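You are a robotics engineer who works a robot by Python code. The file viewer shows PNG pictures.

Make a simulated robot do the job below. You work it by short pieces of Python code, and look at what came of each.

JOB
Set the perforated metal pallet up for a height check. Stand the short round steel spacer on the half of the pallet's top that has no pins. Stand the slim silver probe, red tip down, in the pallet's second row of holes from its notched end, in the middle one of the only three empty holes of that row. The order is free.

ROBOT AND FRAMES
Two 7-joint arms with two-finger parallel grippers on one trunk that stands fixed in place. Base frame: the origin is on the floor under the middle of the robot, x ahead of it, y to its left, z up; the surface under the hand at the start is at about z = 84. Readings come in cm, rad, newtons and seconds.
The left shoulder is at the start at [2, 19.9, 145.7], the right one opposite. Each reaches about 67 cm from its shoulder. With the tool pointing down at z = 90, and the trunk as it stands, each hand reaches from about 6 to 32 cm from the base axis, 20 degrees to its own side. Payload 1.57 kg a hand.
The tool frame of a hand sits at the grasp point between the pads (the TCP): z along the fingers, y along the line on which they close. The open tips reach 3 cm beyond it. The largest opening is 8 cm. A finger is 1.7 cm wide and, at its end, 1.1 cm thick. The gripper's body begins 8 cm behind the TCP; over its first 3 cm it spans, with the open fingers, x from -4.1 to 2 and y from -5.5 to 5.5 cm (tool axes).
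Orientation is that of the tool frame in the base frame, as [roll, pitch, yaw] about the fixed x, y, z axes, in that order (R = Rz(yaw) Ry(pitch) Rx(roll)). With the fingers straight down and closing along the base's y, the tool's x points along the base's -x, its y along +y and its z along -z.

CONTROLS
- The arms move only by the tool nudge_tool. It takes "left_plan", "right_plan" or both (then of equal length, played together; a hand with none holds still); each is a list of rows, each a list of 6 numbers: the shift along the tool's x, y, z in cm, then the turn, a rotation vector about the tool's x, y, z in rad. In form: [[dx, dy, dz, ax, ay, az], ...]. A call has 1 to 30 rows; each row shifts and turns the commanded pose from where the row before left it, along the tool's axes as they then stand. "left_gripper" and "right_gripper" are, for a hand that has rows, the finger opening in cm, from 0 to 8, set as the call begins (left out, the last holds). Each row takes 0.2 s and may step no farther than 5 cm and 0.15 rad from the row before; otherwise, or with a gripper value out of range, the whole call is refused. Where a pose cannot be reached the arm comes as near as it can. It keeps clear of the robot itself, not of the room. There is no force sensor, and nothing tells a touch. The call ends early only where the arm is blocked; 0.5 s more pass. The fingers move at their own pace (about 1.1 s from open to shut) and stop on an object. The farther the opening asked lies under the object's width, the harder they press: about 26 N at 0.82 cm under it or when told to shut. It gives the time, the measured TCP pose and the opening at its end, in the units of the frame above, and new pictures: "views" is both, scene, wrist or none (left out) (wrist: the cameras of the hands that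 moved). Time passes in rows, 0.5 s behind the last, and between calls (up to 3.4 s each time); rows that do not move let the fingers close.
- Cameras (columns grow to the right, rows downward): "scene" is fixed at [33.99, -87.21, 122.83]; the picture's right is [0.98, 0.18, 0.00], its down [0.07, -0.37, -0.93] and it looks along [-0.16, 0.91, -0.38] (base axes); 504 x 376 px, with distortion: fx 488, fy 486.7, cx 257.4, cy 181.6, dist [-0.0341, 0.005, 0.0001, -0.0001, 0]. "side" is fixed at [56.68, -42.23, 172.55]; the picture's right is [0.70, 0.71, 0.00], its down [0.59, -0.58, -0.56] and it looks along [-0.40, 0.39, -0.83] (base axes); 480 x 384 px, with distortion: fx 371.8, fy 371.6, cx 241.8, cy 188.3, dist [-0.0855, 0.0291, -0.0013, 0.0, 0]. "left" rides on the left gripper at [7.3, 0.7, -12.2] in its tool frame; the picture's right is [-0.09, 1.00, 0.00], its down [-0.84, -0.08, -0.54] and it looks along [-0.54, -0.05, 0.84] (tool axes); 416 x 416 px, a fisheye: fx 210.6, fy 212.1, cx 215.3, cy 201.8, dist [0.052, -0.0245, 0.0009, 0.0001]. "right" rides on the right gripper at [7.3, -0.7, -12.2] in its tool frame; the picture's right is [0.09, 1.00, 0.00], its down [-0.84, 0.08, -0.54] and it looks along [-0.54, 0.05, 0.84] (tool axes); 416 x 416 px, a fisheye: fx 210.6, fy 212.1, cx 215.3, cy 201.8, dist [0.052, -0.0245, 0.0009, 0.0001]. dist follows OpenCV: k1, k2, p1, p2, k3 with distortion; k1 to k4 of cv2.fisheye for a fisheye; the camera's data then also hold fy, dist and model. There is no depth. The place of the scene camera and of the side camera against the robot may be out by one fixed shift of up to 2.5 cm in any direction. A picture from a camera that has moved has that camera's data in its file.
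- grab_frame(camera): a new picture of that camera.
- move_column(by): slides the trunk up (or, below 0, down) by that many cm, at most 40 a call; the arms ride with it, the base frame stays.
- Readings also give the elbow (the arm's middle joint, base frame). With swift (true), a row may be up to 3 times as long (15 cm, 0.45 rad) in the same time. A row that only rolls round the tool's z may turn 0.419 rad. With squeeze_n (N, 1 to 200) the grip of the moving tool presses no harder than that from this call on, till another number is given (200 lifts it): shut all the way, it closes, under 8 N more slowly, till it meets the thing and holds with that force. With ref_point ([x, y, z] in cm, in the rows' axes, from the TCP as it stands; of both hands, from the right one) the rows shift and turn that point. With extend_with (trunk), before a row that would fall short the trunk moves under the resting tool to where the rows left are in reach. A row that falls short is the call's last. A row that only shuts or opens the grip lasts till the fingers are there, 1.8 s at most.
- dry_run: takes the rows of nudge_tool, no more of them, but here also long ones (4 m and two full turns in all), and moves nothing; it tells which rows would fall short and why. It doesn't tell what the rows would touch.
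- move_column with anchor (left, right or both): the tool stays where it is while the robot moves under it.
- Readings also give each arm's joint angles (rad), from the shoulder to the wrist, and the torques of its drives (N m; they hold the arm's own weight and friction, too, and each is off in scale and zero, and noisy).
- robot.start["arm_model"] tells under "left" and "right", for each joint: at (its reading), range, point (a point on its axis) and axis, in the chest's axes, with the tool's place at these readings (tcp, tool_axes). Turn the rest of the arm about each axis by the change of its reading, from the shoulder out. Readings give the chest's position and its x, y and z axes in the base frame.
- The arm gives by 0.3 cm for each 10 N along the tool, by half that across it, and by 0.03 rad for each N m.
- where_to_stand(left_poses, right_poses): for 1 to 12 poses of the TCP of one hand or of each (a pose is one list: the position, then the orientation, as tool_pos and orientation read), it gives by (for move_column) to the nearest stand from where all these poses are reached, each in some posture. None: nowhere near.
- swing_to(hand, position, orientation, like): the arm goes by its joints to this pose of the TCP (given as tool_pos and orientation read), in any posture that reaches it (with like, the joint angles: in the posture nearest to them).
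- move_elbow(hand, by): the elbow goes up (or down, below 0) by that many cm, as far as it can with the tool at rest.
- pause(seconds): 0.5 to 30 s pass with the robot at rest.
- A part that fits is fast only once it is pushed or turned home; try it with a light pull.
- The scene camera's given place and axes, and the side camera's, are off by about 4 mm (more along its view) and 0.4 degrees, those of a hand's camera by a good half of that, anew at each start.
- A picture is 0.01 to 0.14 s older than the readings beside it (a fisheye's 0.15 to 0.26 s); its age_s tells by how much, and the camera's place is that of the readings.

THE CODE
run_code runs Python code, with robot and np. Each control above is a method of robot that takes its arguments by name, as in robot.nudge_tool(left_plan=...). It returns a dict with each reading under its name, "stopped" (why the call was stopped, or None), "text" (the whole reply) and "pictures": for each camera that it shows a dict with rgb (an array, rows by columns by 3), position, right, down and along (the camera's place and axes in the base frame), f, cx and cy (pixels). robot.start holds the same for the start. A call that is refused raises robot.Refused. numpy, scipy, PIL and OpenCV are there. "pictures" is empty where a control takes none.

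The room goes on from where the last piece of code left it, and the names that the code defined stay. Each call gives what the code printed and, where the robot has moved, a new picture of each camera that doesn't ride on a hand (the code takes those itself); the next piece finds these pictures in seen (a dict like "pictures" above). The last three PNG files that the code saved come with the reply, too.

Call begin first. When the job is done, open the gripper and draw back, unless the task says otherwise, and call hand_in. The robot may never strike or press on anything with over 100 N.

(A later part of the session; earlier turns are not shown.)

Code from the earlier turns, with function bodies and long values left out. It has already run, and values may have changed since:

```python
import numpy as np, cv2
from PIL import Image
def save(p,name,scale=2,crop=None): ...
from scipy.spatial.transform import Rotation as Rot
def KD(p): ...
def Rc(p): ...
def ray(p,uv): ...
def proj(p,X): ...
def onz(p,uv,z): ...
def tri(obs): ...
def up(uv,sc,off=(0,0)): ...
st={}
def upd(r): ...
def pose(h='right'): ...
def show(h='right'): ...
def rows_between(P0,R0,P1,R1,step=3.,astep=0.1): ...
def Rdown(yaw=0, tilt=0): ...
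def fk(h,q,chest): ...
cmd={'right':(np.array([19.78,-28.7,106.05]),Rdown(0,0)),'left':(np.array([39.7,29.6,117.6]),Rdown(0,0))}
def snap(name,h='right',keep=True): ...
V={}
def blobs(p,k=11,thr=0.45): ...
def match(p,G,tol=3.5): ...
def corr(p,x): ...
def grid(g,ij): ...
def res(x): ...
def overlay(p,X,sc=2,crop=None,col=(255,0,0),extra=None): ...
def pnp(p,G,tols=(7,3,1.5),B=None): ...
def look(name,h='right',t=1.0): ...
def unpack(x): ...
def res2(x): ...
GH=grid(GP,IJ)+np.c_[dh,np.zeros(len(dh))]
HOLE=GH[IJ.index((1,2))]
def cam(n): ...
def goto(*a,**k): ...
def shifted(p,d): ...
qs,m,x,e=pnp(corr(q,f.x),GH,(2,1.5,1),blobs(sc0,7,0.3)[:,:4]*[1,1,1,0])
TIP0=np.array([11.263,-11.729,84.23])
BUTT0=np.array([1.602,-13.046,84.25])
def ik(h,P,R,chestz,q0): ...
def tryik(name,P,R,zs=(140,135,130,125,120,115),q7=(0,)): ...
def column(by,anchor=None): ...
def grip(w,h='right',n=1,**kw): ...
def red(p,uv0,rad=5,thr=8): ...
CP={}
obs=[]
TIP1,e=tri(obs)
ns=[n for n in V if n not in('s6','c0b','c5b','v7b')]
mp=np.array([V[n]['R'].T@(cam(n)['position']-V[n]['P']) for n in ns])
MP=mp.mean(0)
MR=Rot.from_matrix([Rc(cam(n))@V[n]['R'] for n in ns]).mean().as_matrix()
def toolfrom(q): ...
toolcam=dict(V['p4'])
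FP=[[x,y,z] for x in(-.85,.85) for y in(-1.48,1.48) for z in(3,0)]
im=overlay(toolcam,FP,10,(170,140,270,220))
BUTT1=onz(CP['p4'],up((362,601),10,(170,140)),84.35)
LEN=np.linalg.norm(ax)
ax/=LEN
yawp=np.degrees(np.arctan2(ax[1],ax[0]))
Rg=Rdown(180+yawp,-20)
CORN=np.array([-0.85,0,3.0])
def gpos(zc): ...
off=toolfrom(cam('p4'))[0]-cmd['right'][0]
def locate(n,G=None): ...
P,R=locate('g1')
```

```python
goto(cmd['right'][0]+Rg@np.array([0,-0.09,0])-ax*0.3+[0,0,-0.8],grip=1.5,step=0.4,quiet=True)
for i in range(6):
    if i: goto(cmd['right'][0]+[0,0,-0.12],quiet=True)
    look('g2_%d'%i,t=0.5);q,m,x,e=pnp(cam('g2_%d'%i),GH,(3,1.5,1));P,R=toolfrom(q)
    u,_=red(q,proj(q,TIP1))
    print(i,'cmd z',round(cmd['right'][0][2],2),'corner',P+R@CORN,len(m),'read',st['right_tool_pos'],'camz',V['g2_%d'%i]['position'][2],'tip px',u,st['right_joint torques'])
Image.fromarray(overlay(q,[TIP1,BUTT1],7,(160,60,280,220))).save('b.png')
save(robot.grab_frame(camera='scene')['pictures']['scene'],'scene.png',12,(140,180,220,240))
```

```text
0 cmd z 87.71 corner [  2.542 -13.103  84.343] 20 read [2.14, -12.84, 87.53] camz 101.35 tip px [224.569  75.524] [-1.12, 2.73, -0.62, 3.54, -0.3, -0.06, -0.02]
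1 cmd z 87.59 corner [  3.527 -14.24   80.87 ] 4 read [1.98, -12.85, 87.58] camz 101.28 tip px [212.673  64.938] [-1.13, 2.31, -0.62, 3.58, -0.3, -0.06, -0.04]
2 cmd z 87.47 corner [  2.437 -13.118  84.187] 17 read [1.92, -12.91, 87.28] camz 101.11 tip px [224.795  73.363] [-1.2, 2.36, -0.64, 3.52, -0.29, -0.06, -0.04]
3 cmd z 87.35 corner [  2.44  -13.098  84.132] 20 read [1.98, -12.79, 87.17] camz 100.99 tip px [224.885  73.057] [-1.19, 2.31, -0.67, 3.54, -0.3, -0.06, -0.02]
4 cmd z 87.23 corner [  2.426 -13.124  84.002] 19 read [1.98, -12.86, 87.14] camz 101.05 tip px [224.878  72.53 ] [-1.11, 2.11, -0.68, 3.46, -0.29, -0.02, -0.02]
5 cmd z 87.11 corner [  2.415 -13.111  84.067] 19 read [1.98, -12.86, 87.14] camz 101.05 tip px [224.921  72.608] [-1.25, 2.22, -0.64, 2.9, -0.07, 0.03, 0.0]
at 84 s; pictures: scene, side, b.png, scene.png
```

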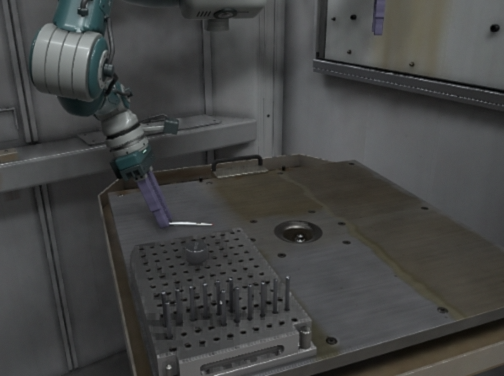

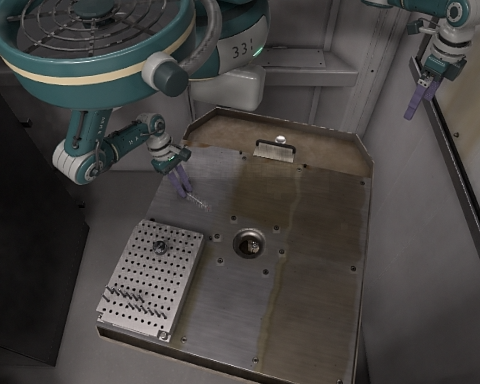

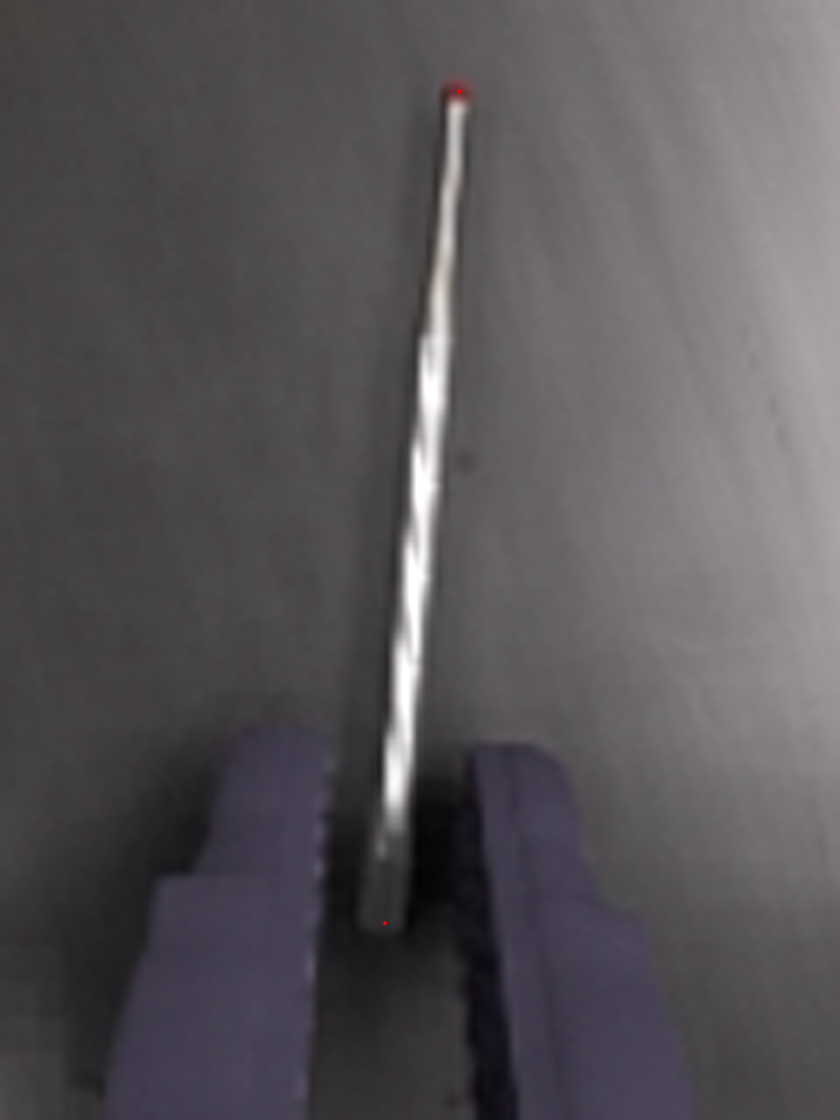

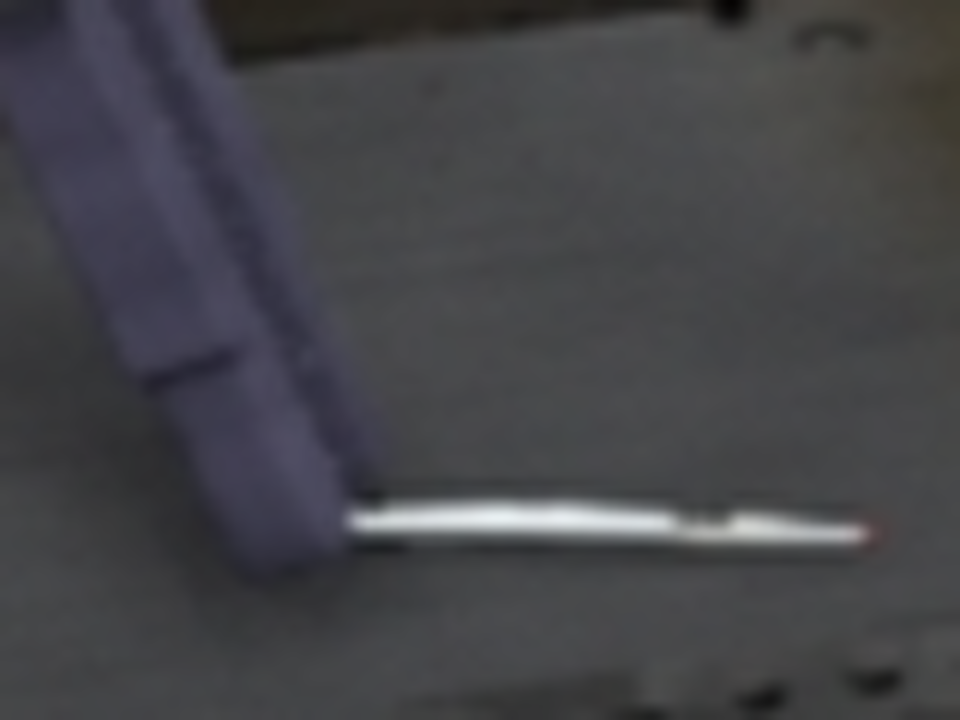

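```python
goto(cmd['right'][0]+[0,0,0.10],quiet=True)
grip(0,squeeze_n=20)
p=look('g3',t=0.7);show();print(st['right_joint torques'],red(p,(224,72)))
goto(cmd['right'][0]+[0,0,1.5],step=0.3)
p=look('g4',t=0.7);print(red(p,(224,72),rad=8))
save(np.hstack([V[n]['rgb'][50:220,160:280] for n in('g3','g4')]),'b.png',6)
save(robot.grab_frame(camera='scene')['pictures']['scene'],'scene.png',12,(140,180,220,240))
```

```text
right [2.0, -12.89, 87.14] [3.141, -0.35, 0.139] gap 0.33 q [-0.045, 0.702, -1.815, 1.939, -0.572, -1.326, -1.356] elbow [0.6, -33.51, 116.05] chest 135.76 stopped None
right [2.0, -12.88, 87.14] [3.141, -0.35, 0.139] gap 0.33 q [-0.047, 0.702, -1.815, 1.939, -0.572, -1.326, -1.356] elbow [0.6, -33.51, 116.05] chest 135.76 stopped None
[-1.26, 1.78, -0.7, 3.08, -0.11, 0.23, 0.0] (array([223.88 ,  72.783]), np.float64(39.5))
right [2.12, -12.85, 88.38] [-3.14, -0.35, 0.139] gap 0.33 q [-0.047, 0.728, -1.817, 2.016, -0.572, -1.368, -1.384] elbow [0.26, -33.8, 116.2] chest 135.76 stopped None
   err [ 0.025 -0.17  -0.33 ] [ 0.002 -0.001  0.002]
(array([224.136,  72.595]), np.float64(45.0))
at 89 s; pictures: scene, side, b.png, scene.png
```

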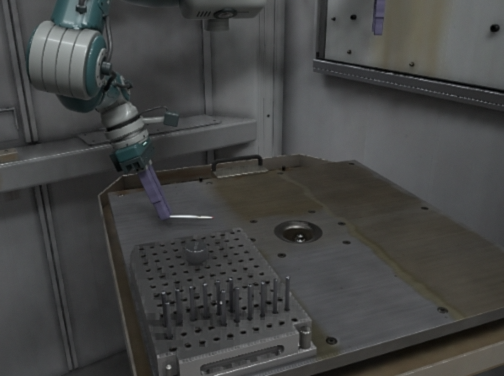

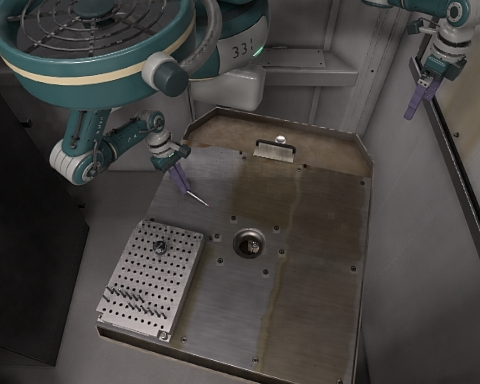

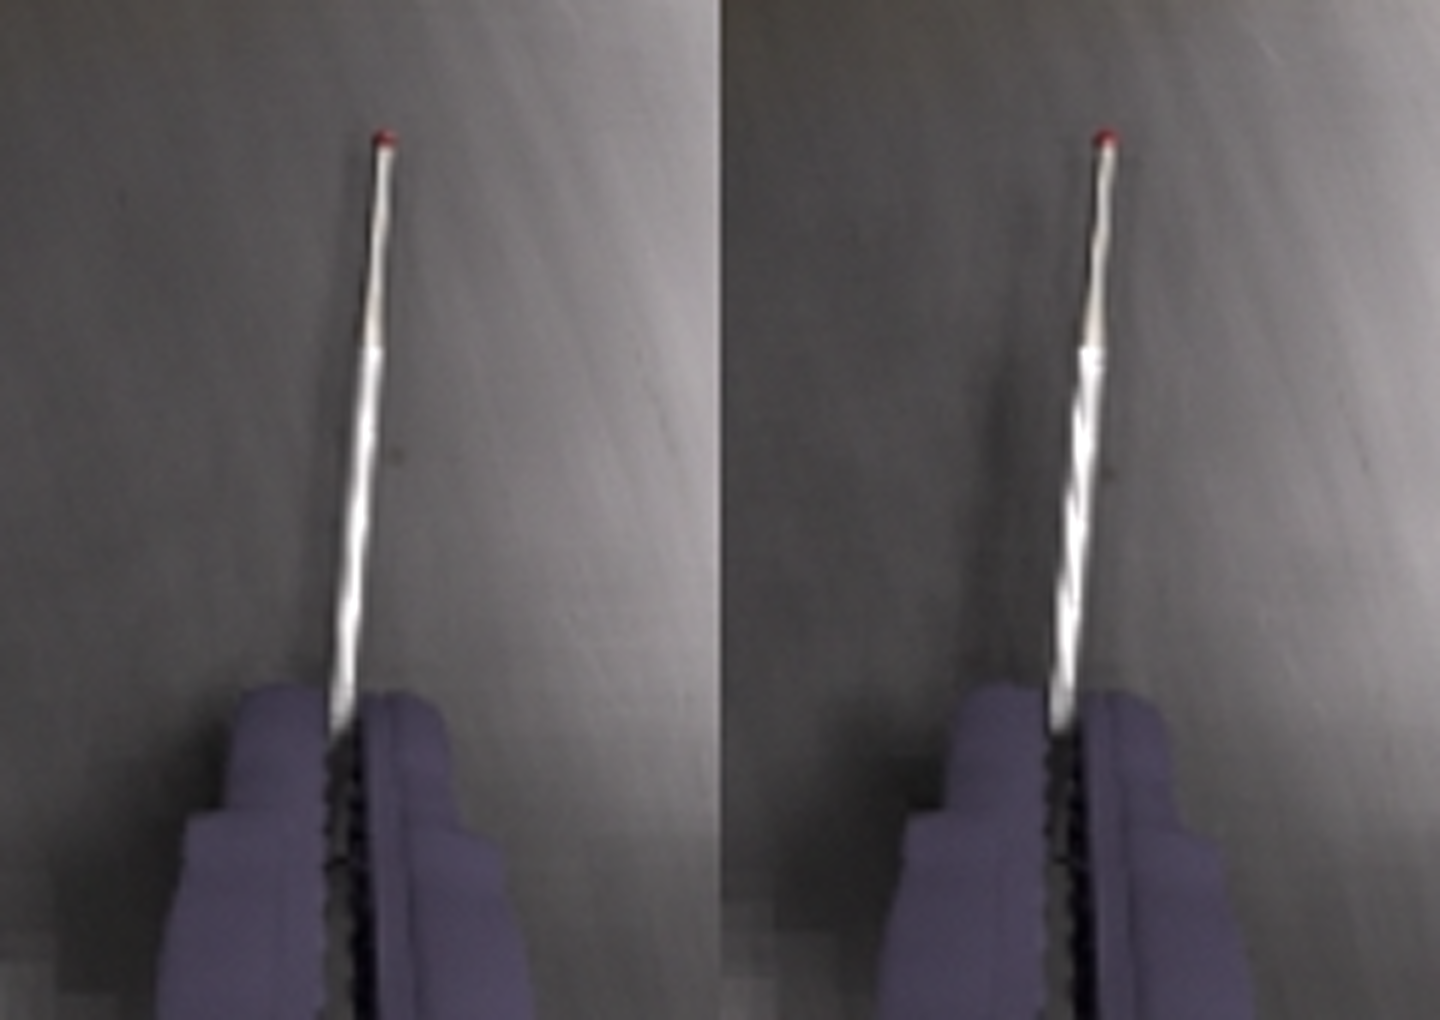

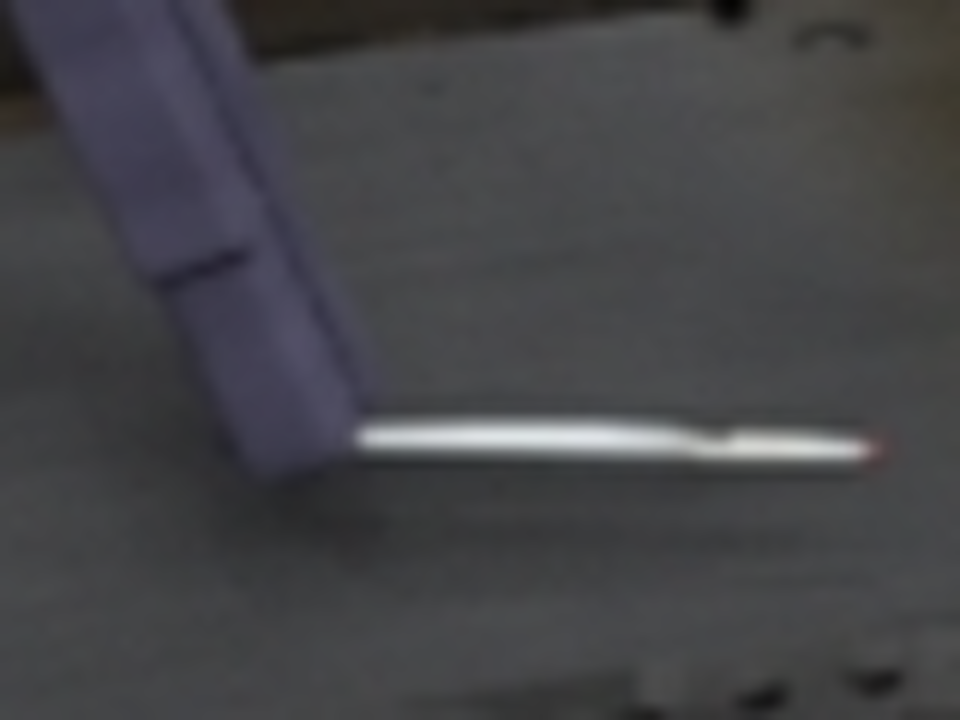

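```python
q,m,x,e=pnp(cam('g3'),GH,(3,1.5,1));dist=np.linalg.norm(TIP1-q['position']);print(len(m),dist)
TIPPX=np.array([224.1,72.6])
TT=MP+ray(toolcam,TIPPX)*dist;print('tip in tool',TT)
goto([4,-16,97],step=1.5)
def dry_path(wps):
    P0,R0=cmd['right'];rows=[]
    for P,R in wps:
        P=np.array(P,float);rows+=rows_between(P0,R0,P,R,15,0.45);P0,R0=P,R
    print(len(rows),robot.dry_run(right_plan=rows)['text'])
def tippose(tip,R): return np.array(tip)-R@TT
for az in (14,):
    Ri=Rdown(az,70)
    dry_path([([10,-26,101],Rdown(95,0)),([16,-36,103],Rdown(az,20)),(tippose(HOLE+[0,0,6.5],Ri),Ri),(tippose(HOLE+[0,0,-2.5],Ri),Ri)])
```

```text
18 18.202865979389344
tip in tool [ 7.719 -0.091  5.835]
right [4.03, -16.24, 96.69] [3.141, -0.35, 0.139] gap 0.33 q [-0.017, 1.0, -1.836, 2.475, -0.592, -1.51, -1.52] elbow [1.08, -38.85, 120.67] chest 135.75 stopped None
   err [ 0.03 -0.24 -0.31] [-0.    -0.001  0.001]
11 right hand would fall short: row 1, 2, 3, 4, 5, 6, 7, 8, 9 (row 1: joint 4 at its end (1 is at the shoulder); short by 2.0 cm and 0.262 rad; another posture of the arm reaches the last pose; with extend_with the robot looks for a place from which the rows are in reach)
at 91 s; pictures: scene, side
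```

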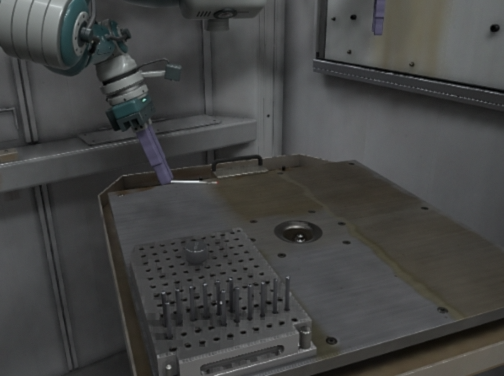

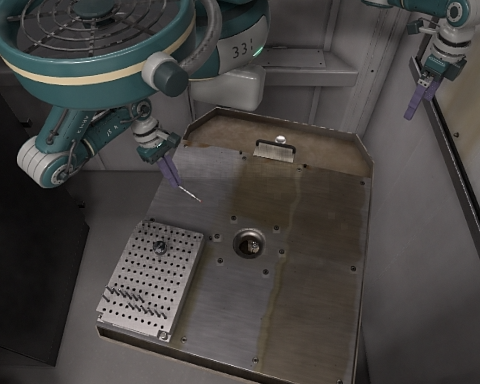

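```python
Ri=Rdown(14,70);D=tippose(HOLE+[0,0,6.5],Ri);print(D)
w=[([18,-21,97],Rdown(150,0)),([24,-30,102],Rdown(80,0)),([26,-38,104],Rdown(14,0)),([24,-44,105],Rdown(14,35)),(D,Ri),(tippose(HOLE+[0,0,-2.5],Ri),Ri)]
for k in range(1,len(w)+1): dry_path(w[:k])
```

```text
[ 15.663 -45.401 103.838]
2 right hand would fall short: row 1, 2 (row 1: joint 4 at its end (1 is at the shoulder); short by 5.6 cm and 0.279 rad; another posture of the arm reaches the last pose; with extend_with the robot looks for a place from which the rows are in reach)
5 right hand would fall short: row 1, 2 (row 1: joint 4 at its end (1 is at the shoulder); short by 5.6 cm and 0.279 rad; another posture of the arm reaches the last pose; with extend_with the robot looks for a place from which the rows are in reach)
8 right hand would fall short: row 1, 2 (row 1: joint 4 at its end (1 is at the shoulder); short by 5.6 cm and 0.279 rad; another posture of the arm reaches the last pose; with extend_with the robot looks for a place from which the rows are in reach)
10 right hand would fall short: row 1, 2 (row 1: joint 4 at its end (1 is at the shoulder); short by 5.6 cm and 0.279 rad; another posture of the arm reaches the last pose; with extend_with the robot looks for a place from which the rows are in reach)
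12 right hand would fall short: row 1, 2 (row 1: joint 4 at its end (1 is at the shoulder); short by 5.6 cm and 0.279 rad; another posture of the arm reaches the last pose; with extend_with the robot looks for a place from which the rows are in reach)
13 right hand would fall short: row 1, 2 (row 1: joint 4 at its end (1 is at the shoulder); short by 5.6 cm and 0.279 rad; another posture of the arm reaches the last pose; with extend_with the robot looks for a place from which the rows are in reach)
at 91 s; pictures: scene, side
```

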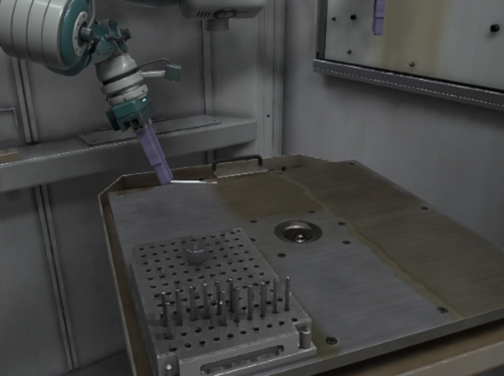

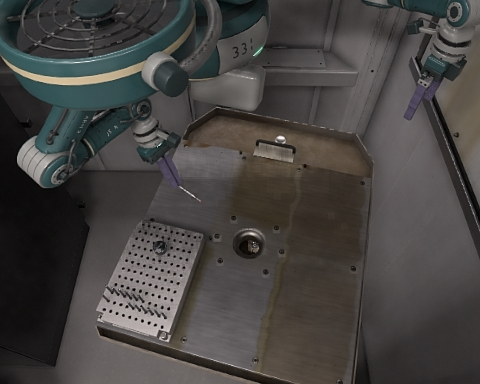

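```python
column(8)
w=[([12,-24,102],Rdown(150,0)),([22,-32,103],Rdown(80,0)),([24,-38,104],Rdown(14,0)),([22,-43,105],Rdown(14,35)),(D,Ri)]
for k in range(1,len(w)+1): dry_path(w[:k])
```

```text
left [39.73, 29.63, 125.6] [-3.141, -0.001, -3.14] gap 8.0 q [1.295, 0.834, -0.986, 1.365, 1.3, -1.894, 0.433] elbow [19.38, 35.89, 140.59] chest 143.71 stopped None
right [3.94, -16.26, 104.83] [-3.14, -0.35, 0.137] gap 0.33 q [0.007, 0.997, -1.862, 2.473, -0.59, -1.515, -1.506] elbow [1.44, -38.5, 128.53] chest 143.71 stopped None
2 every row is in reach
5 every row is in reach
8 every row is in reach
10 every row is in reach
12 every row is in reach
at 92 s; pictures: scene, side
```

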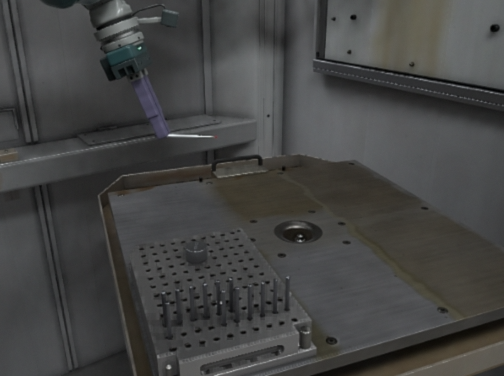

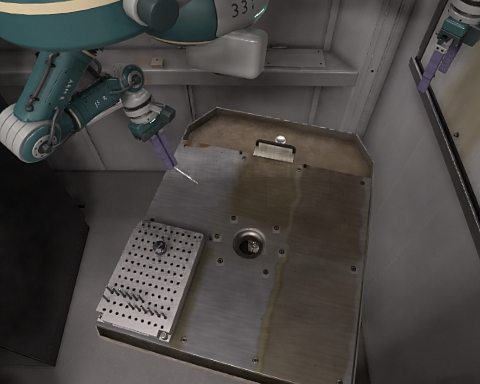

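```python
for i,(P,R) in enumerate(w[:4]):
    goto(P,R,step=2,astep=0.08)
    p=look('t%d'%i,t=0.5);print('tip px',red(p,TIPPX,rad=8))
    V['t%d'%i]['scene']=robot.grab_frame(camera='scene')['pictures']['scene']
save(p,'right.png',2.5)
```

```text
right [12.02, -24.18, 101.53] [-3.139, 0.002, -0.523] gap 0.33 q [0.351, 1.26, -1.466, 2.29, 0.51, -1.098, -1.33] elbow [5.77, -41.82, 134.67] chest 143.72 stopped None
   err [ 0.02 -0.18 -0.47] [0.003 0.    0.001]
tip px (array([224.453,  72.926]), np.float64(51.0))
right [21.99, -32.26, 102.77] [3.141, 0.004, -1.742] gap 0.33 q [0.457, 1.302, -1.185, 1.906, 1.04, -1.021, -0.702] elbow [6.81, -42.36, 136.34] chest 143.72 stopped None
   err [-0.01 -0.26 -0.23] [ 0.004 -0.     0.003]
tip px (array([224.093,  72.91 ]), np.float64(62.5))
right [23.99, -38.32, 103.75] [3.142, 0.0, -2.901] gap 0.33 q [0.419, 1.346, -1.049, 1.695, 1.241, -1.002, 0.14] elbow [6.13, -42.56, 137.17] chest 143.72 stopped None
   err [-0.01 -0.32 -0.25] [-0.    -0.    -0.004]
tip px (array([224.07 ,  73.028]), np.float64(47.5))
right [21.88, -43.24, 104.61] [-3.139, 0.608, -2.897] gap 0.33 q [-0.476, 1.689, -0.812, 1.67, 1.262, 0.339, 0.162] elbow [3.85, -43.52, 143.07] chest 143.04 stopped None
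   err [-0.12 -0.24 -0.39] [-0.003  0.002 -0.001]
tip px (array([224.182,  73.15 ]), np.float64(33.5))
at 107 s; pictures: scene, side, right.png
```

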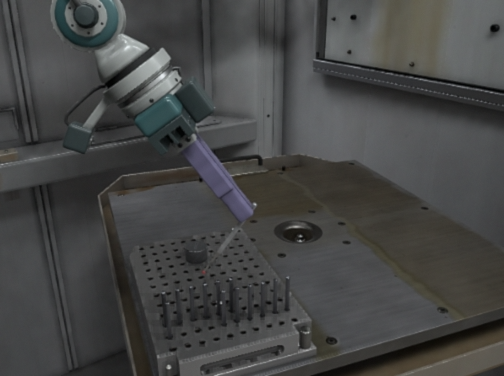

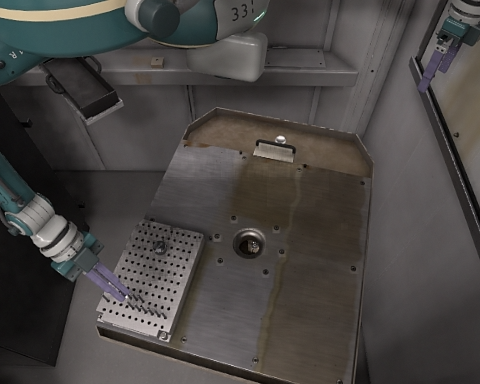

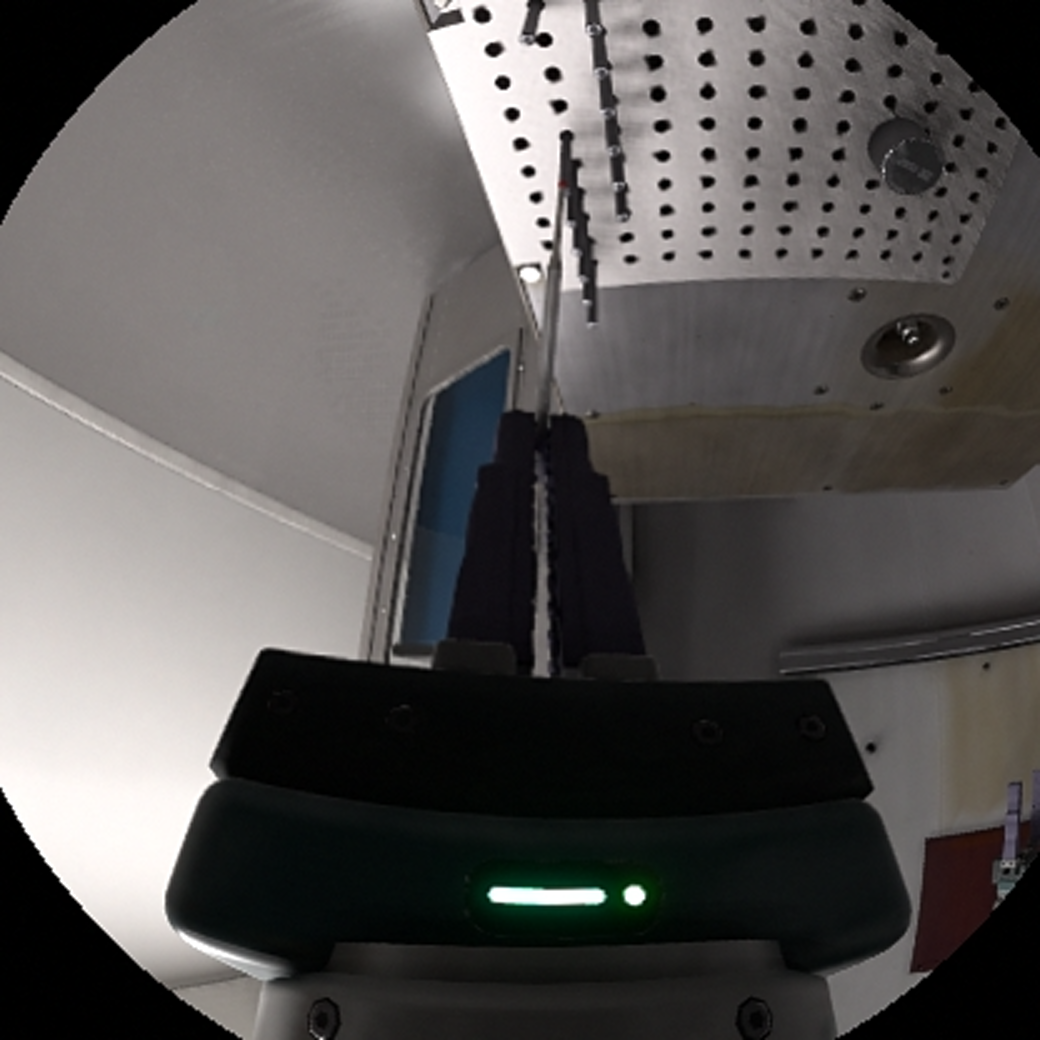

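```python
goto(cmd['right'][0]+[0,0,2])
goto(D+[0,0,2],Ri,step=2,astep=0.06)
column(-14,'right')
dry_path([(tippose(HOLE+[0,0,-3],Ri),Ri)])
p=look('i0');print('tip px',red(p,TIPPX,rad=8));show()
save(p,'right.png',2.5)
```

```text
right [22.09, -43.16, 106.79] [-3.139, 0.606, -2.897] gap 0.33 q [-0.454, 1.796, -0.869, 1.752, 1.356, 0.379, 0.129] elbow [5.14, -44.01, 145.66] chest 143.04 stopped None
   err [ 0.09 -0.16 -0.21] [-0.003  0.004 -0.001]
right [15.72, -45.69, 105.53] [-3.135, 1.214, -2.891] gap 0.33 q [-0.475, 1.173, -1.035, 0.901, 1.035, 1.344, 0.302] elbow [-2.46, -40.96, 133.07] chest 143.64 stopped None
   err [ 0.057 -0.289 -0.308] [-0.004  0.007  0.   ]
left [39.63, 29.56, 111.74] [-3.141, -0.001, -3.14] gap 8.0 q [1.293, 0.833, -0.984, 1.367, 1.299, -1.894, 0.433] elbow [19.28, 36.09, 126.29] chest 129.79 stopped None
right [15.73, -45.71, 105.51] [-3.133, 1.221, -2.892] gap 0.33 q [-0.826, 1.843, -1.206, 1.632, 1.464, 1.705, 0.08] elbow [5.66, -43.33, 131.85] chest 129.79 stopped None
1 every row is in reach
tip px (array([223.845,  73.3  ]), np.float64(26.5))
right [15.74, -45.7, 105.46] [-3.133, 1.223, -2.892] gap 0.33 q [-0.826, 1.84, -1.204, 1.63, 1.463, 1.703, 0.082] elbow [5.66, -43.33, 131.85] chest 129.83 stopped None
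at 113 s; pictures: scene, side, right.png
```

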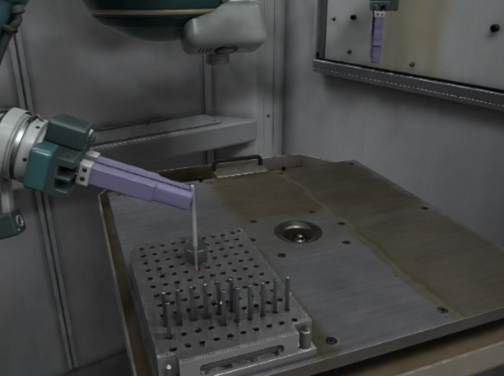

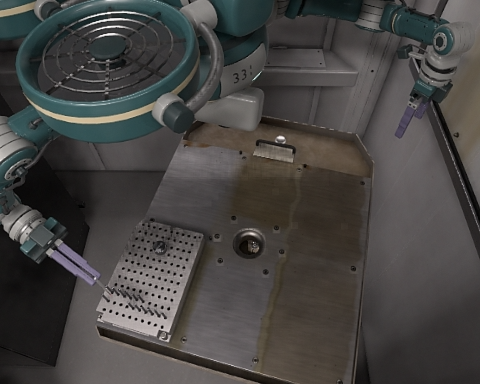

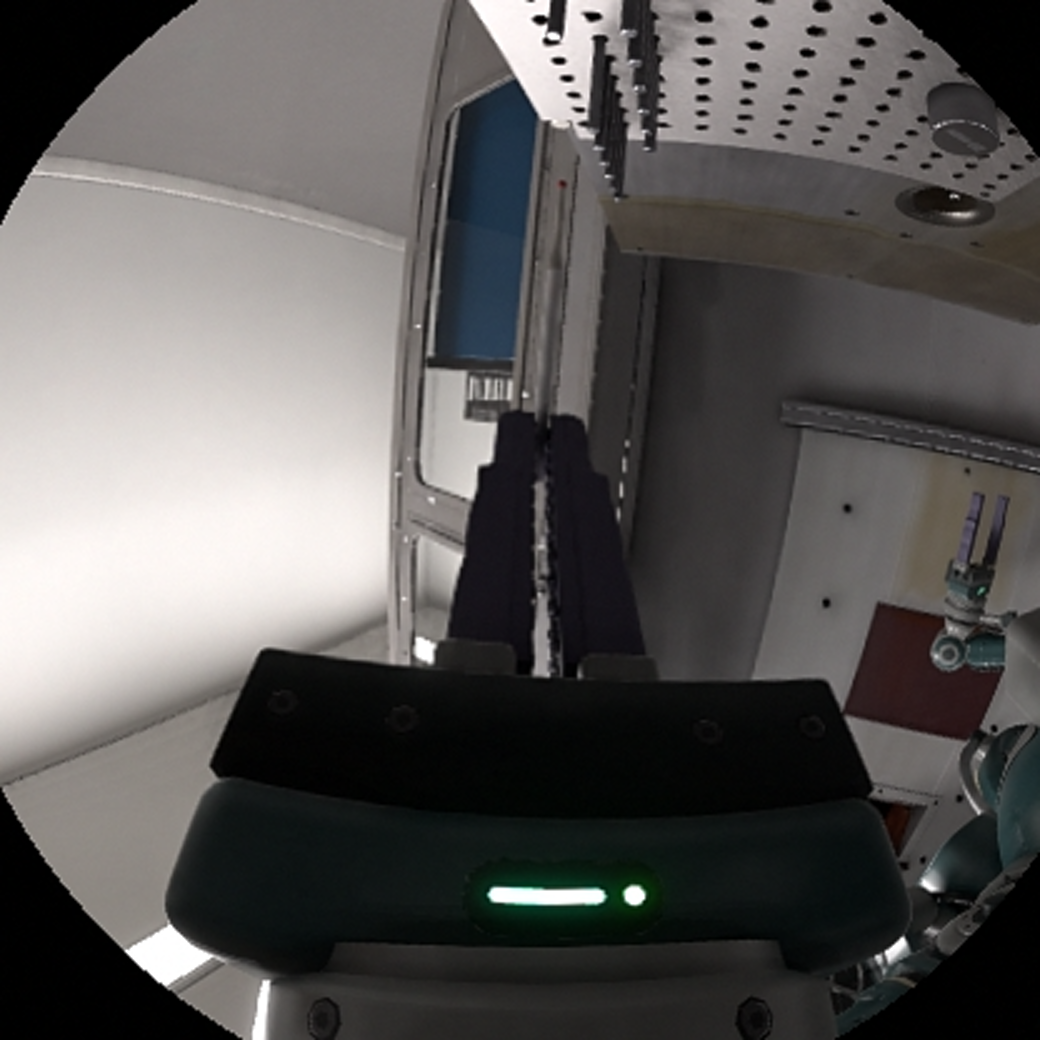

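```python
def scene():
    p=robot.grab_frame(camera='scene')['pictures']['scene'];q=dict(qs);q['rgb']=p['rgb'];return q
def loc2(n,tols=(3,1.5,1)):
    p=cam(n);B=blobs(p);B=B[B[:,3]<3.5]*[1,1,1,0]
    q,m,x,e=pnp(p,GH,tols,B);CP[n]=q;return q,m,e
def measure(n,pr=True):
    q,m,e=loc2(n);P,R=toolfrom(q);u,mx=red(q,TIPPX,rad=4)
    S=scene();V[n]['scene']=S
    X0=P+R@TT;us,ms=red(S,proj(S,X0),rad=4)
    X,er=tri([(q,u),(S,us)])
    if pr:
        print(n,'holes',len(m),round(e,2),'pnp-read',q['position']-cam(n)['position'],'tool-cmd',P-cmd['right'][0],Rot.from_matrix(R@cmd['right'][1].T).as_rotvec())
        print('  tip px',u,mx,'scene px',us,ms,'| tip-hole model',X0-HOLE,'stereo',X-HOLE,er,'TT',R.T@(X-P))
    return q,S,P,R,X,X0
q,S,P,R,X,X0=measure('i0')
AT=np.array([np.cos(np.radians(20)),0,np.sin(np.radians(20))]);print('axis nominal',R@AT)
Image.fromarray(overlay(S,[X0,X0-R@AT*9.75,X0-R@AT*5,HOLE],7,(140,170,270,350))).save('scene.png')
Image.fromarray(overlay(q,np.r_[GH,[X0,X0-R@AT*5,X0-R@AT*3,X0-R@AT*7]],5,(170,0,416,190))).save('right.png')
```

```text
i0 holes 58 0.1 pnp-read [ 0.046 -0.055 -0.009] tool-cmd [ 0.134 -0.202 -0.395] [-0.001 -0.003 -0.001]
  tip px [223.857  73.286] 25.0 scene px [196.371 269.391] 34.5 | tip-hole model [ 0.16  -0.212  8.112] stereo [ 0.279 -0.173  8.161] [array([0.2, 0.4]), array([-0.1,  0.3])] TT [ 7.631 -0.081  5.935]
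axis nominal [ 0.003 -0.001 -1.   ]
at 113 s; pictures: scene.png, right.png
```

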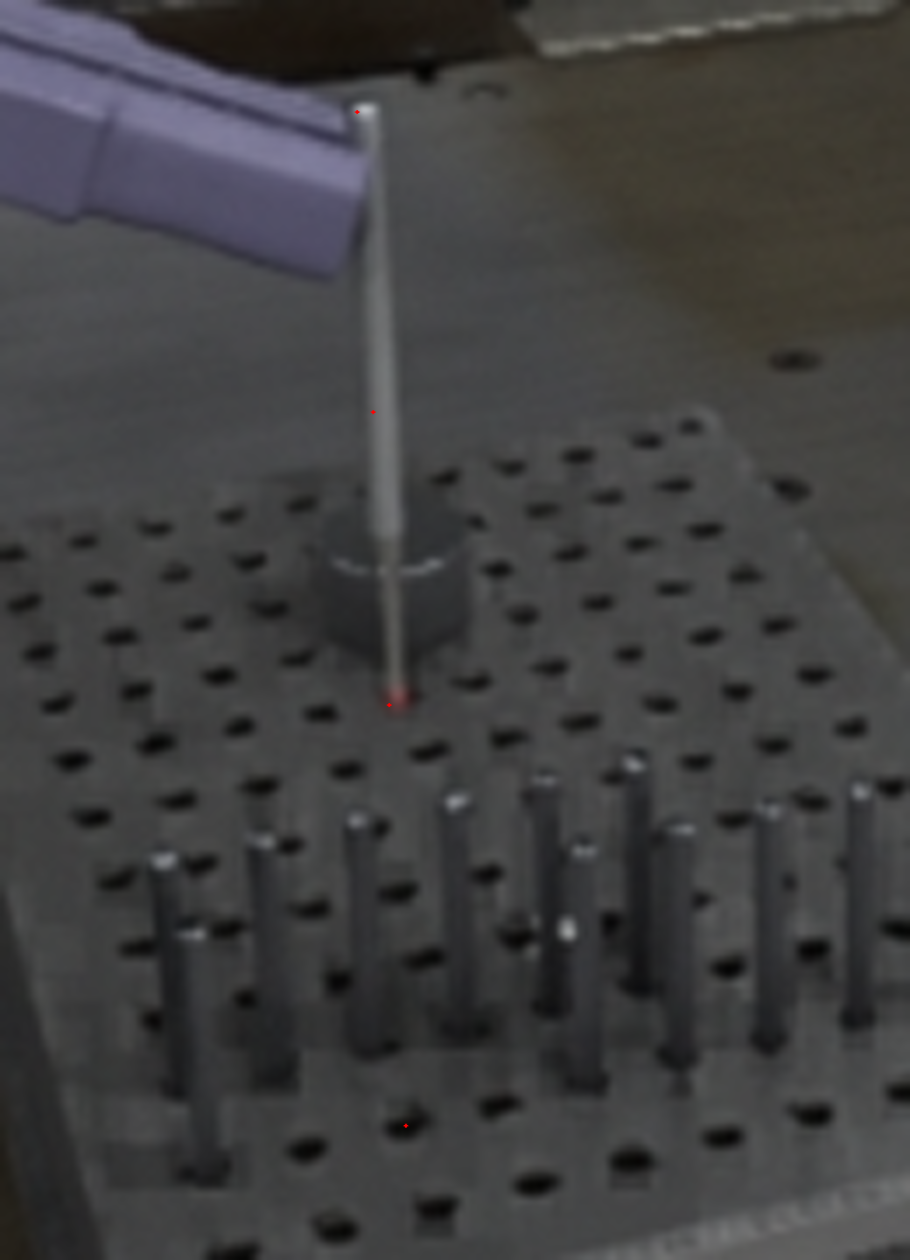

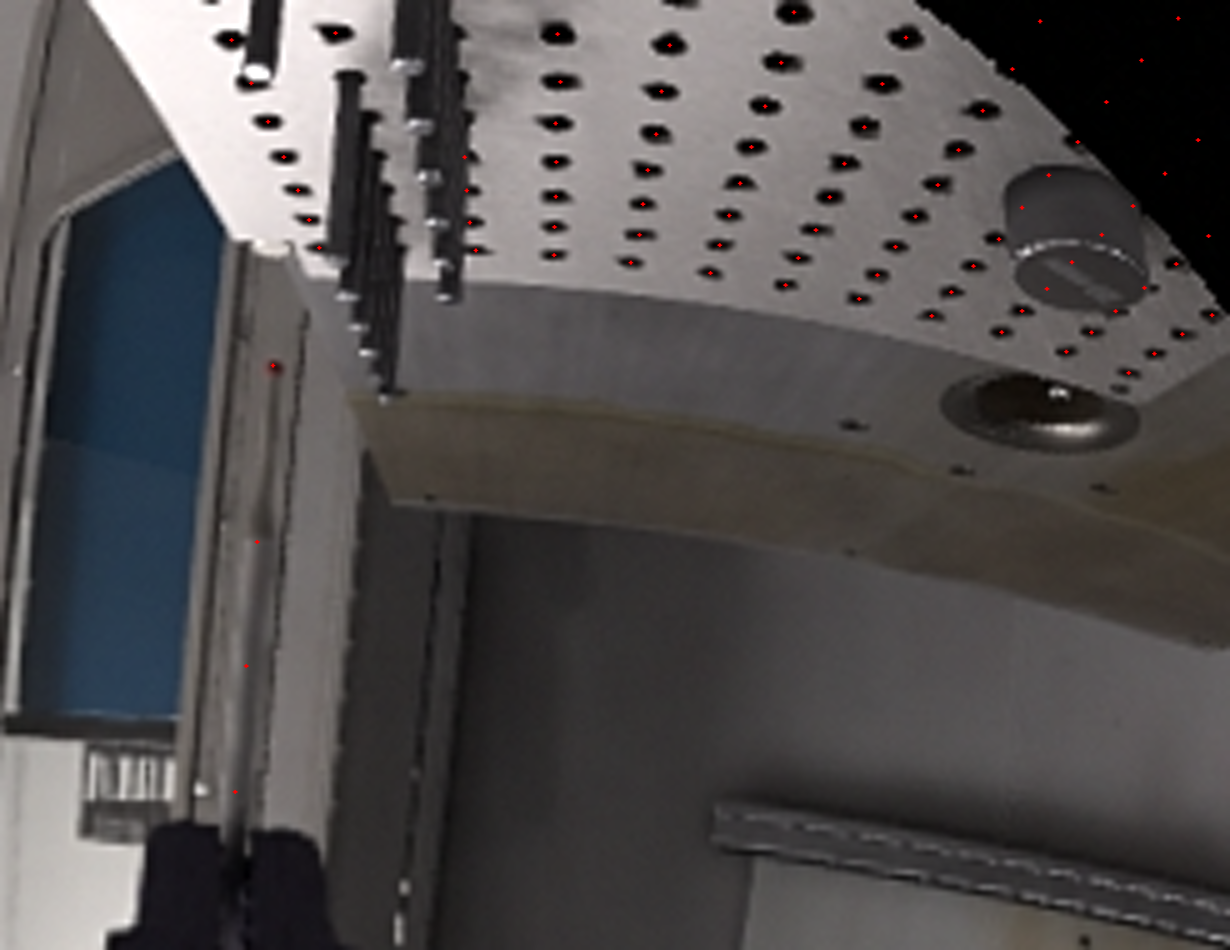

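```python
TT=R.T@(X-P)
for k,h in enumerate((4.0,1.8,0.8)):
    d=HOLE+[0,0,h]-X
    goto(cmd['right'][0]+d,step=0.6,quiet=True)
    look('i%d'%(k+1));q,S,P,R,X,X0=measure('i%d'%(k+1));print('  ',st['right_joint torques'],st['right_joint angles'])
    assert np.linalg.norm((X-HOLE)[:2])<0.5
def pics(q,S,X):
    Image.fromarray(np.hstack([overlay(S,[HOLE],12,(170,290,230,350)),overlay(q,[HOLE],12,(195,40,255,100))])).save('a.png')
pics(q,S,X);save(q,'right.png',2)
```

```text
i1 holes 72 0.14 pnp-read [ 0.051  0.003 -0.025] tool-cmd [ 0.09  -0.205 -0.368] [-0.002  0.004  0.   ]
  tip px [223.6    73.611] 15.0 scene px [194.692 300.83 ] 44.5 | tip-hole model [-0.109 -0.008  4.006] stereo [-0.129 -0.046  4.025] [array([0.1, 0.1]), array([-0. ,  0.1])] TT [ 7.623 -0.113  5.903]
   [-0.25, 8.21, -0.47, -0.57, 0.1, 0.85, -0.02] [-0.791, 1.665, -1.101, 1.485, 1.382, 1.562, 0.089]
i2 holes 65 0.13 pnp-read [ 0.103  0.069 -0.029] tool-cmd [ 0.141 -0.203 -0.286] [-0.002  0.005  0.001]
  tip px [223.108  73.591] 8.0 scene px [197.173 316.708] 38.0 | tip-hole model [0.065 0.041 1.862] stereo [ 0.051 -0.031  1.891] [array([0.1, 0.2]), array([-0.1,  0.2])] TT [ 7.614 -0.147  5.896]
   [-0.45, 8.65, -0.01, -0.64, 0.13, 0.86, -0.01] [-0.75, 1.567, -1.051, 1.395, 1.321, 1.482, 0.112]
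i3 holes 52 0.12 pnp-read [ 0.04  -0.002  0.033] tool-cmd [ 0.197 -0.228 -0.276] [-0.002  0.005  0.002]
  tip px [223.261  73.474] 11.5 scene px [197.629 324.564] 36.0 | tip-hole model [0.068 0.048 0.78 ] stereo [ 0.05  -0.013  0.797] [array([0.1, 0.2]), array([-0. ,  0.2])] TT [ 7.626 -0.136  5.899]
   [-0.52, 8.83, 0.19, -0.67, 0.14, 0.83, -0.01] [-0.726, 1.513, -1.031, 1.34, 1.285, 1.447, 0.129]
at 120 s; pictures: scene, side, a.png, right.png
```

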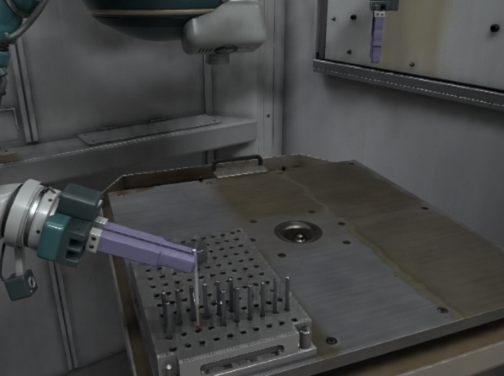

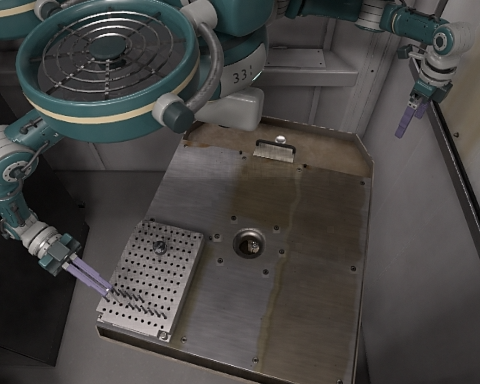

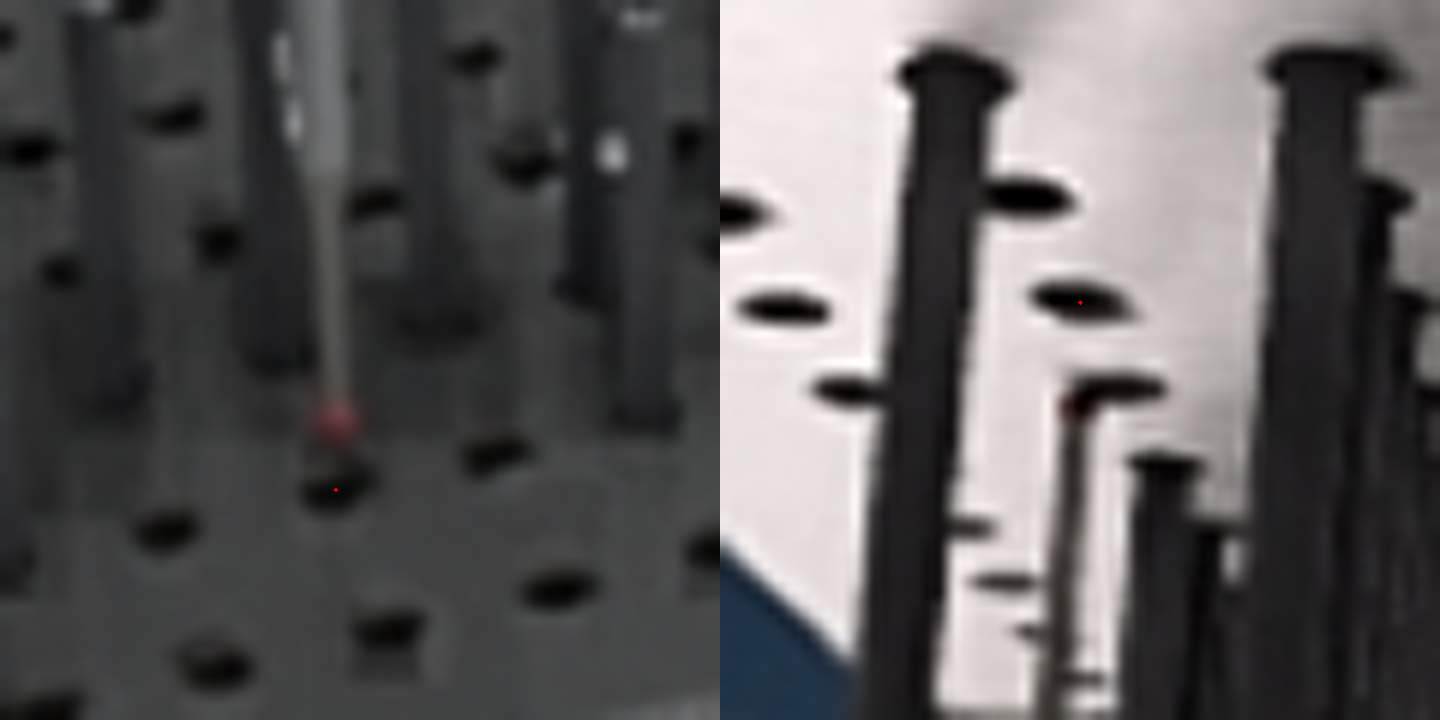

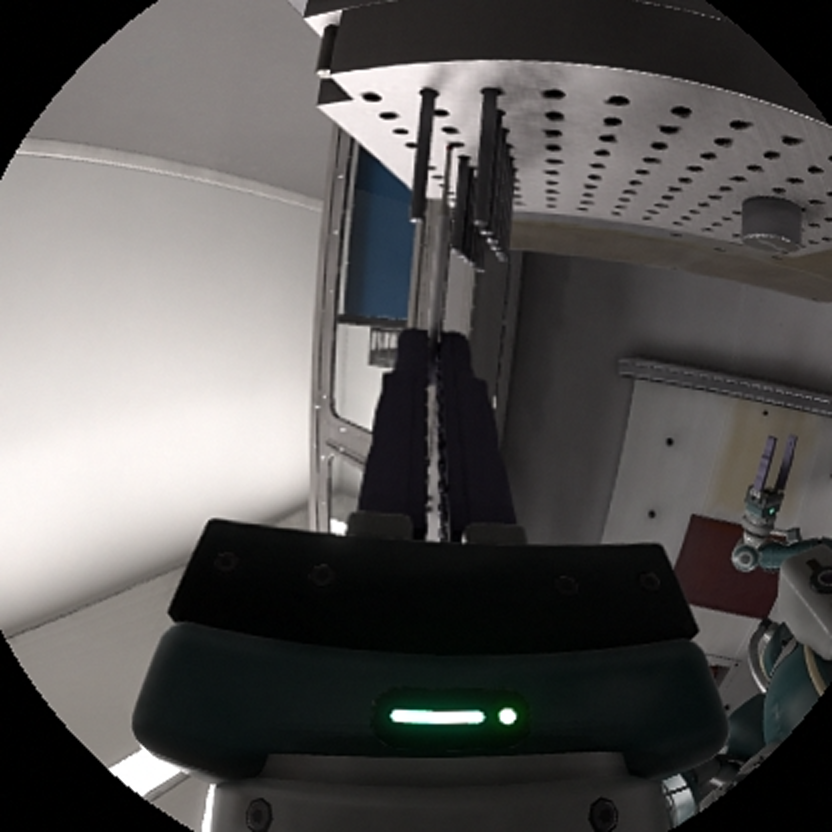

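```python
TT=np.array([7.625,-0.11,5.90])
def state(n):
    look(n,t=0.6);q,m,e=loc2(n);P,R=toolfrom(q);X=P+R@TT
    print(n,len(m),round(e,2),'tip-hole',X-HOLE,'axis',R@AT,'tq',st['right_joint torques'],'gap',st['right_finger_gap'])
    return q,P,R,X
X=P+R@TT
for k,h in enumerate((0.35,-0.05,-0.5)):
    d=HOLE+[0,0,h]-X;d[:2]*=0.7
    goto(cmd['right'][0]+d,step=0.15,quiet=True)
    q,P,R,X=state('j%d'%k)
    if abs(st['right_joint torques'][5]-0.84)>0.2 or np.linalg.norm((X-HOLE)[:2])>0.12: print('halt');break
S=scene();pics(q,S,X)
```

```text
j0 44 0.12 tip-hole [0.018 0.094 0.333] axis [-0.005 -0.002 -1.   ] tq [-0.73, 9.25, 0.3, -0.65, 0.16, 0.84, -0.02] gap 0.33
j1 49 0.15 tip-hole [-0.077 -0.006 -0.034] axis [-0.005 -0.002 -1.   ] tq [-0.74, 9.35, 0.31, -0.65, 0.17, 0.84, -0.02] gap 0.33
j2 43 0.17 tip-hole [-0.047 -0.077 -0.468] axis [-0.004 -0.002 -1.   ] tq [-0.86, 9.21, 0.44, -0.68, 0.17, 0.85, -0.04] gap 0.33
at 125 s; pictures: scene, side, a.png
```

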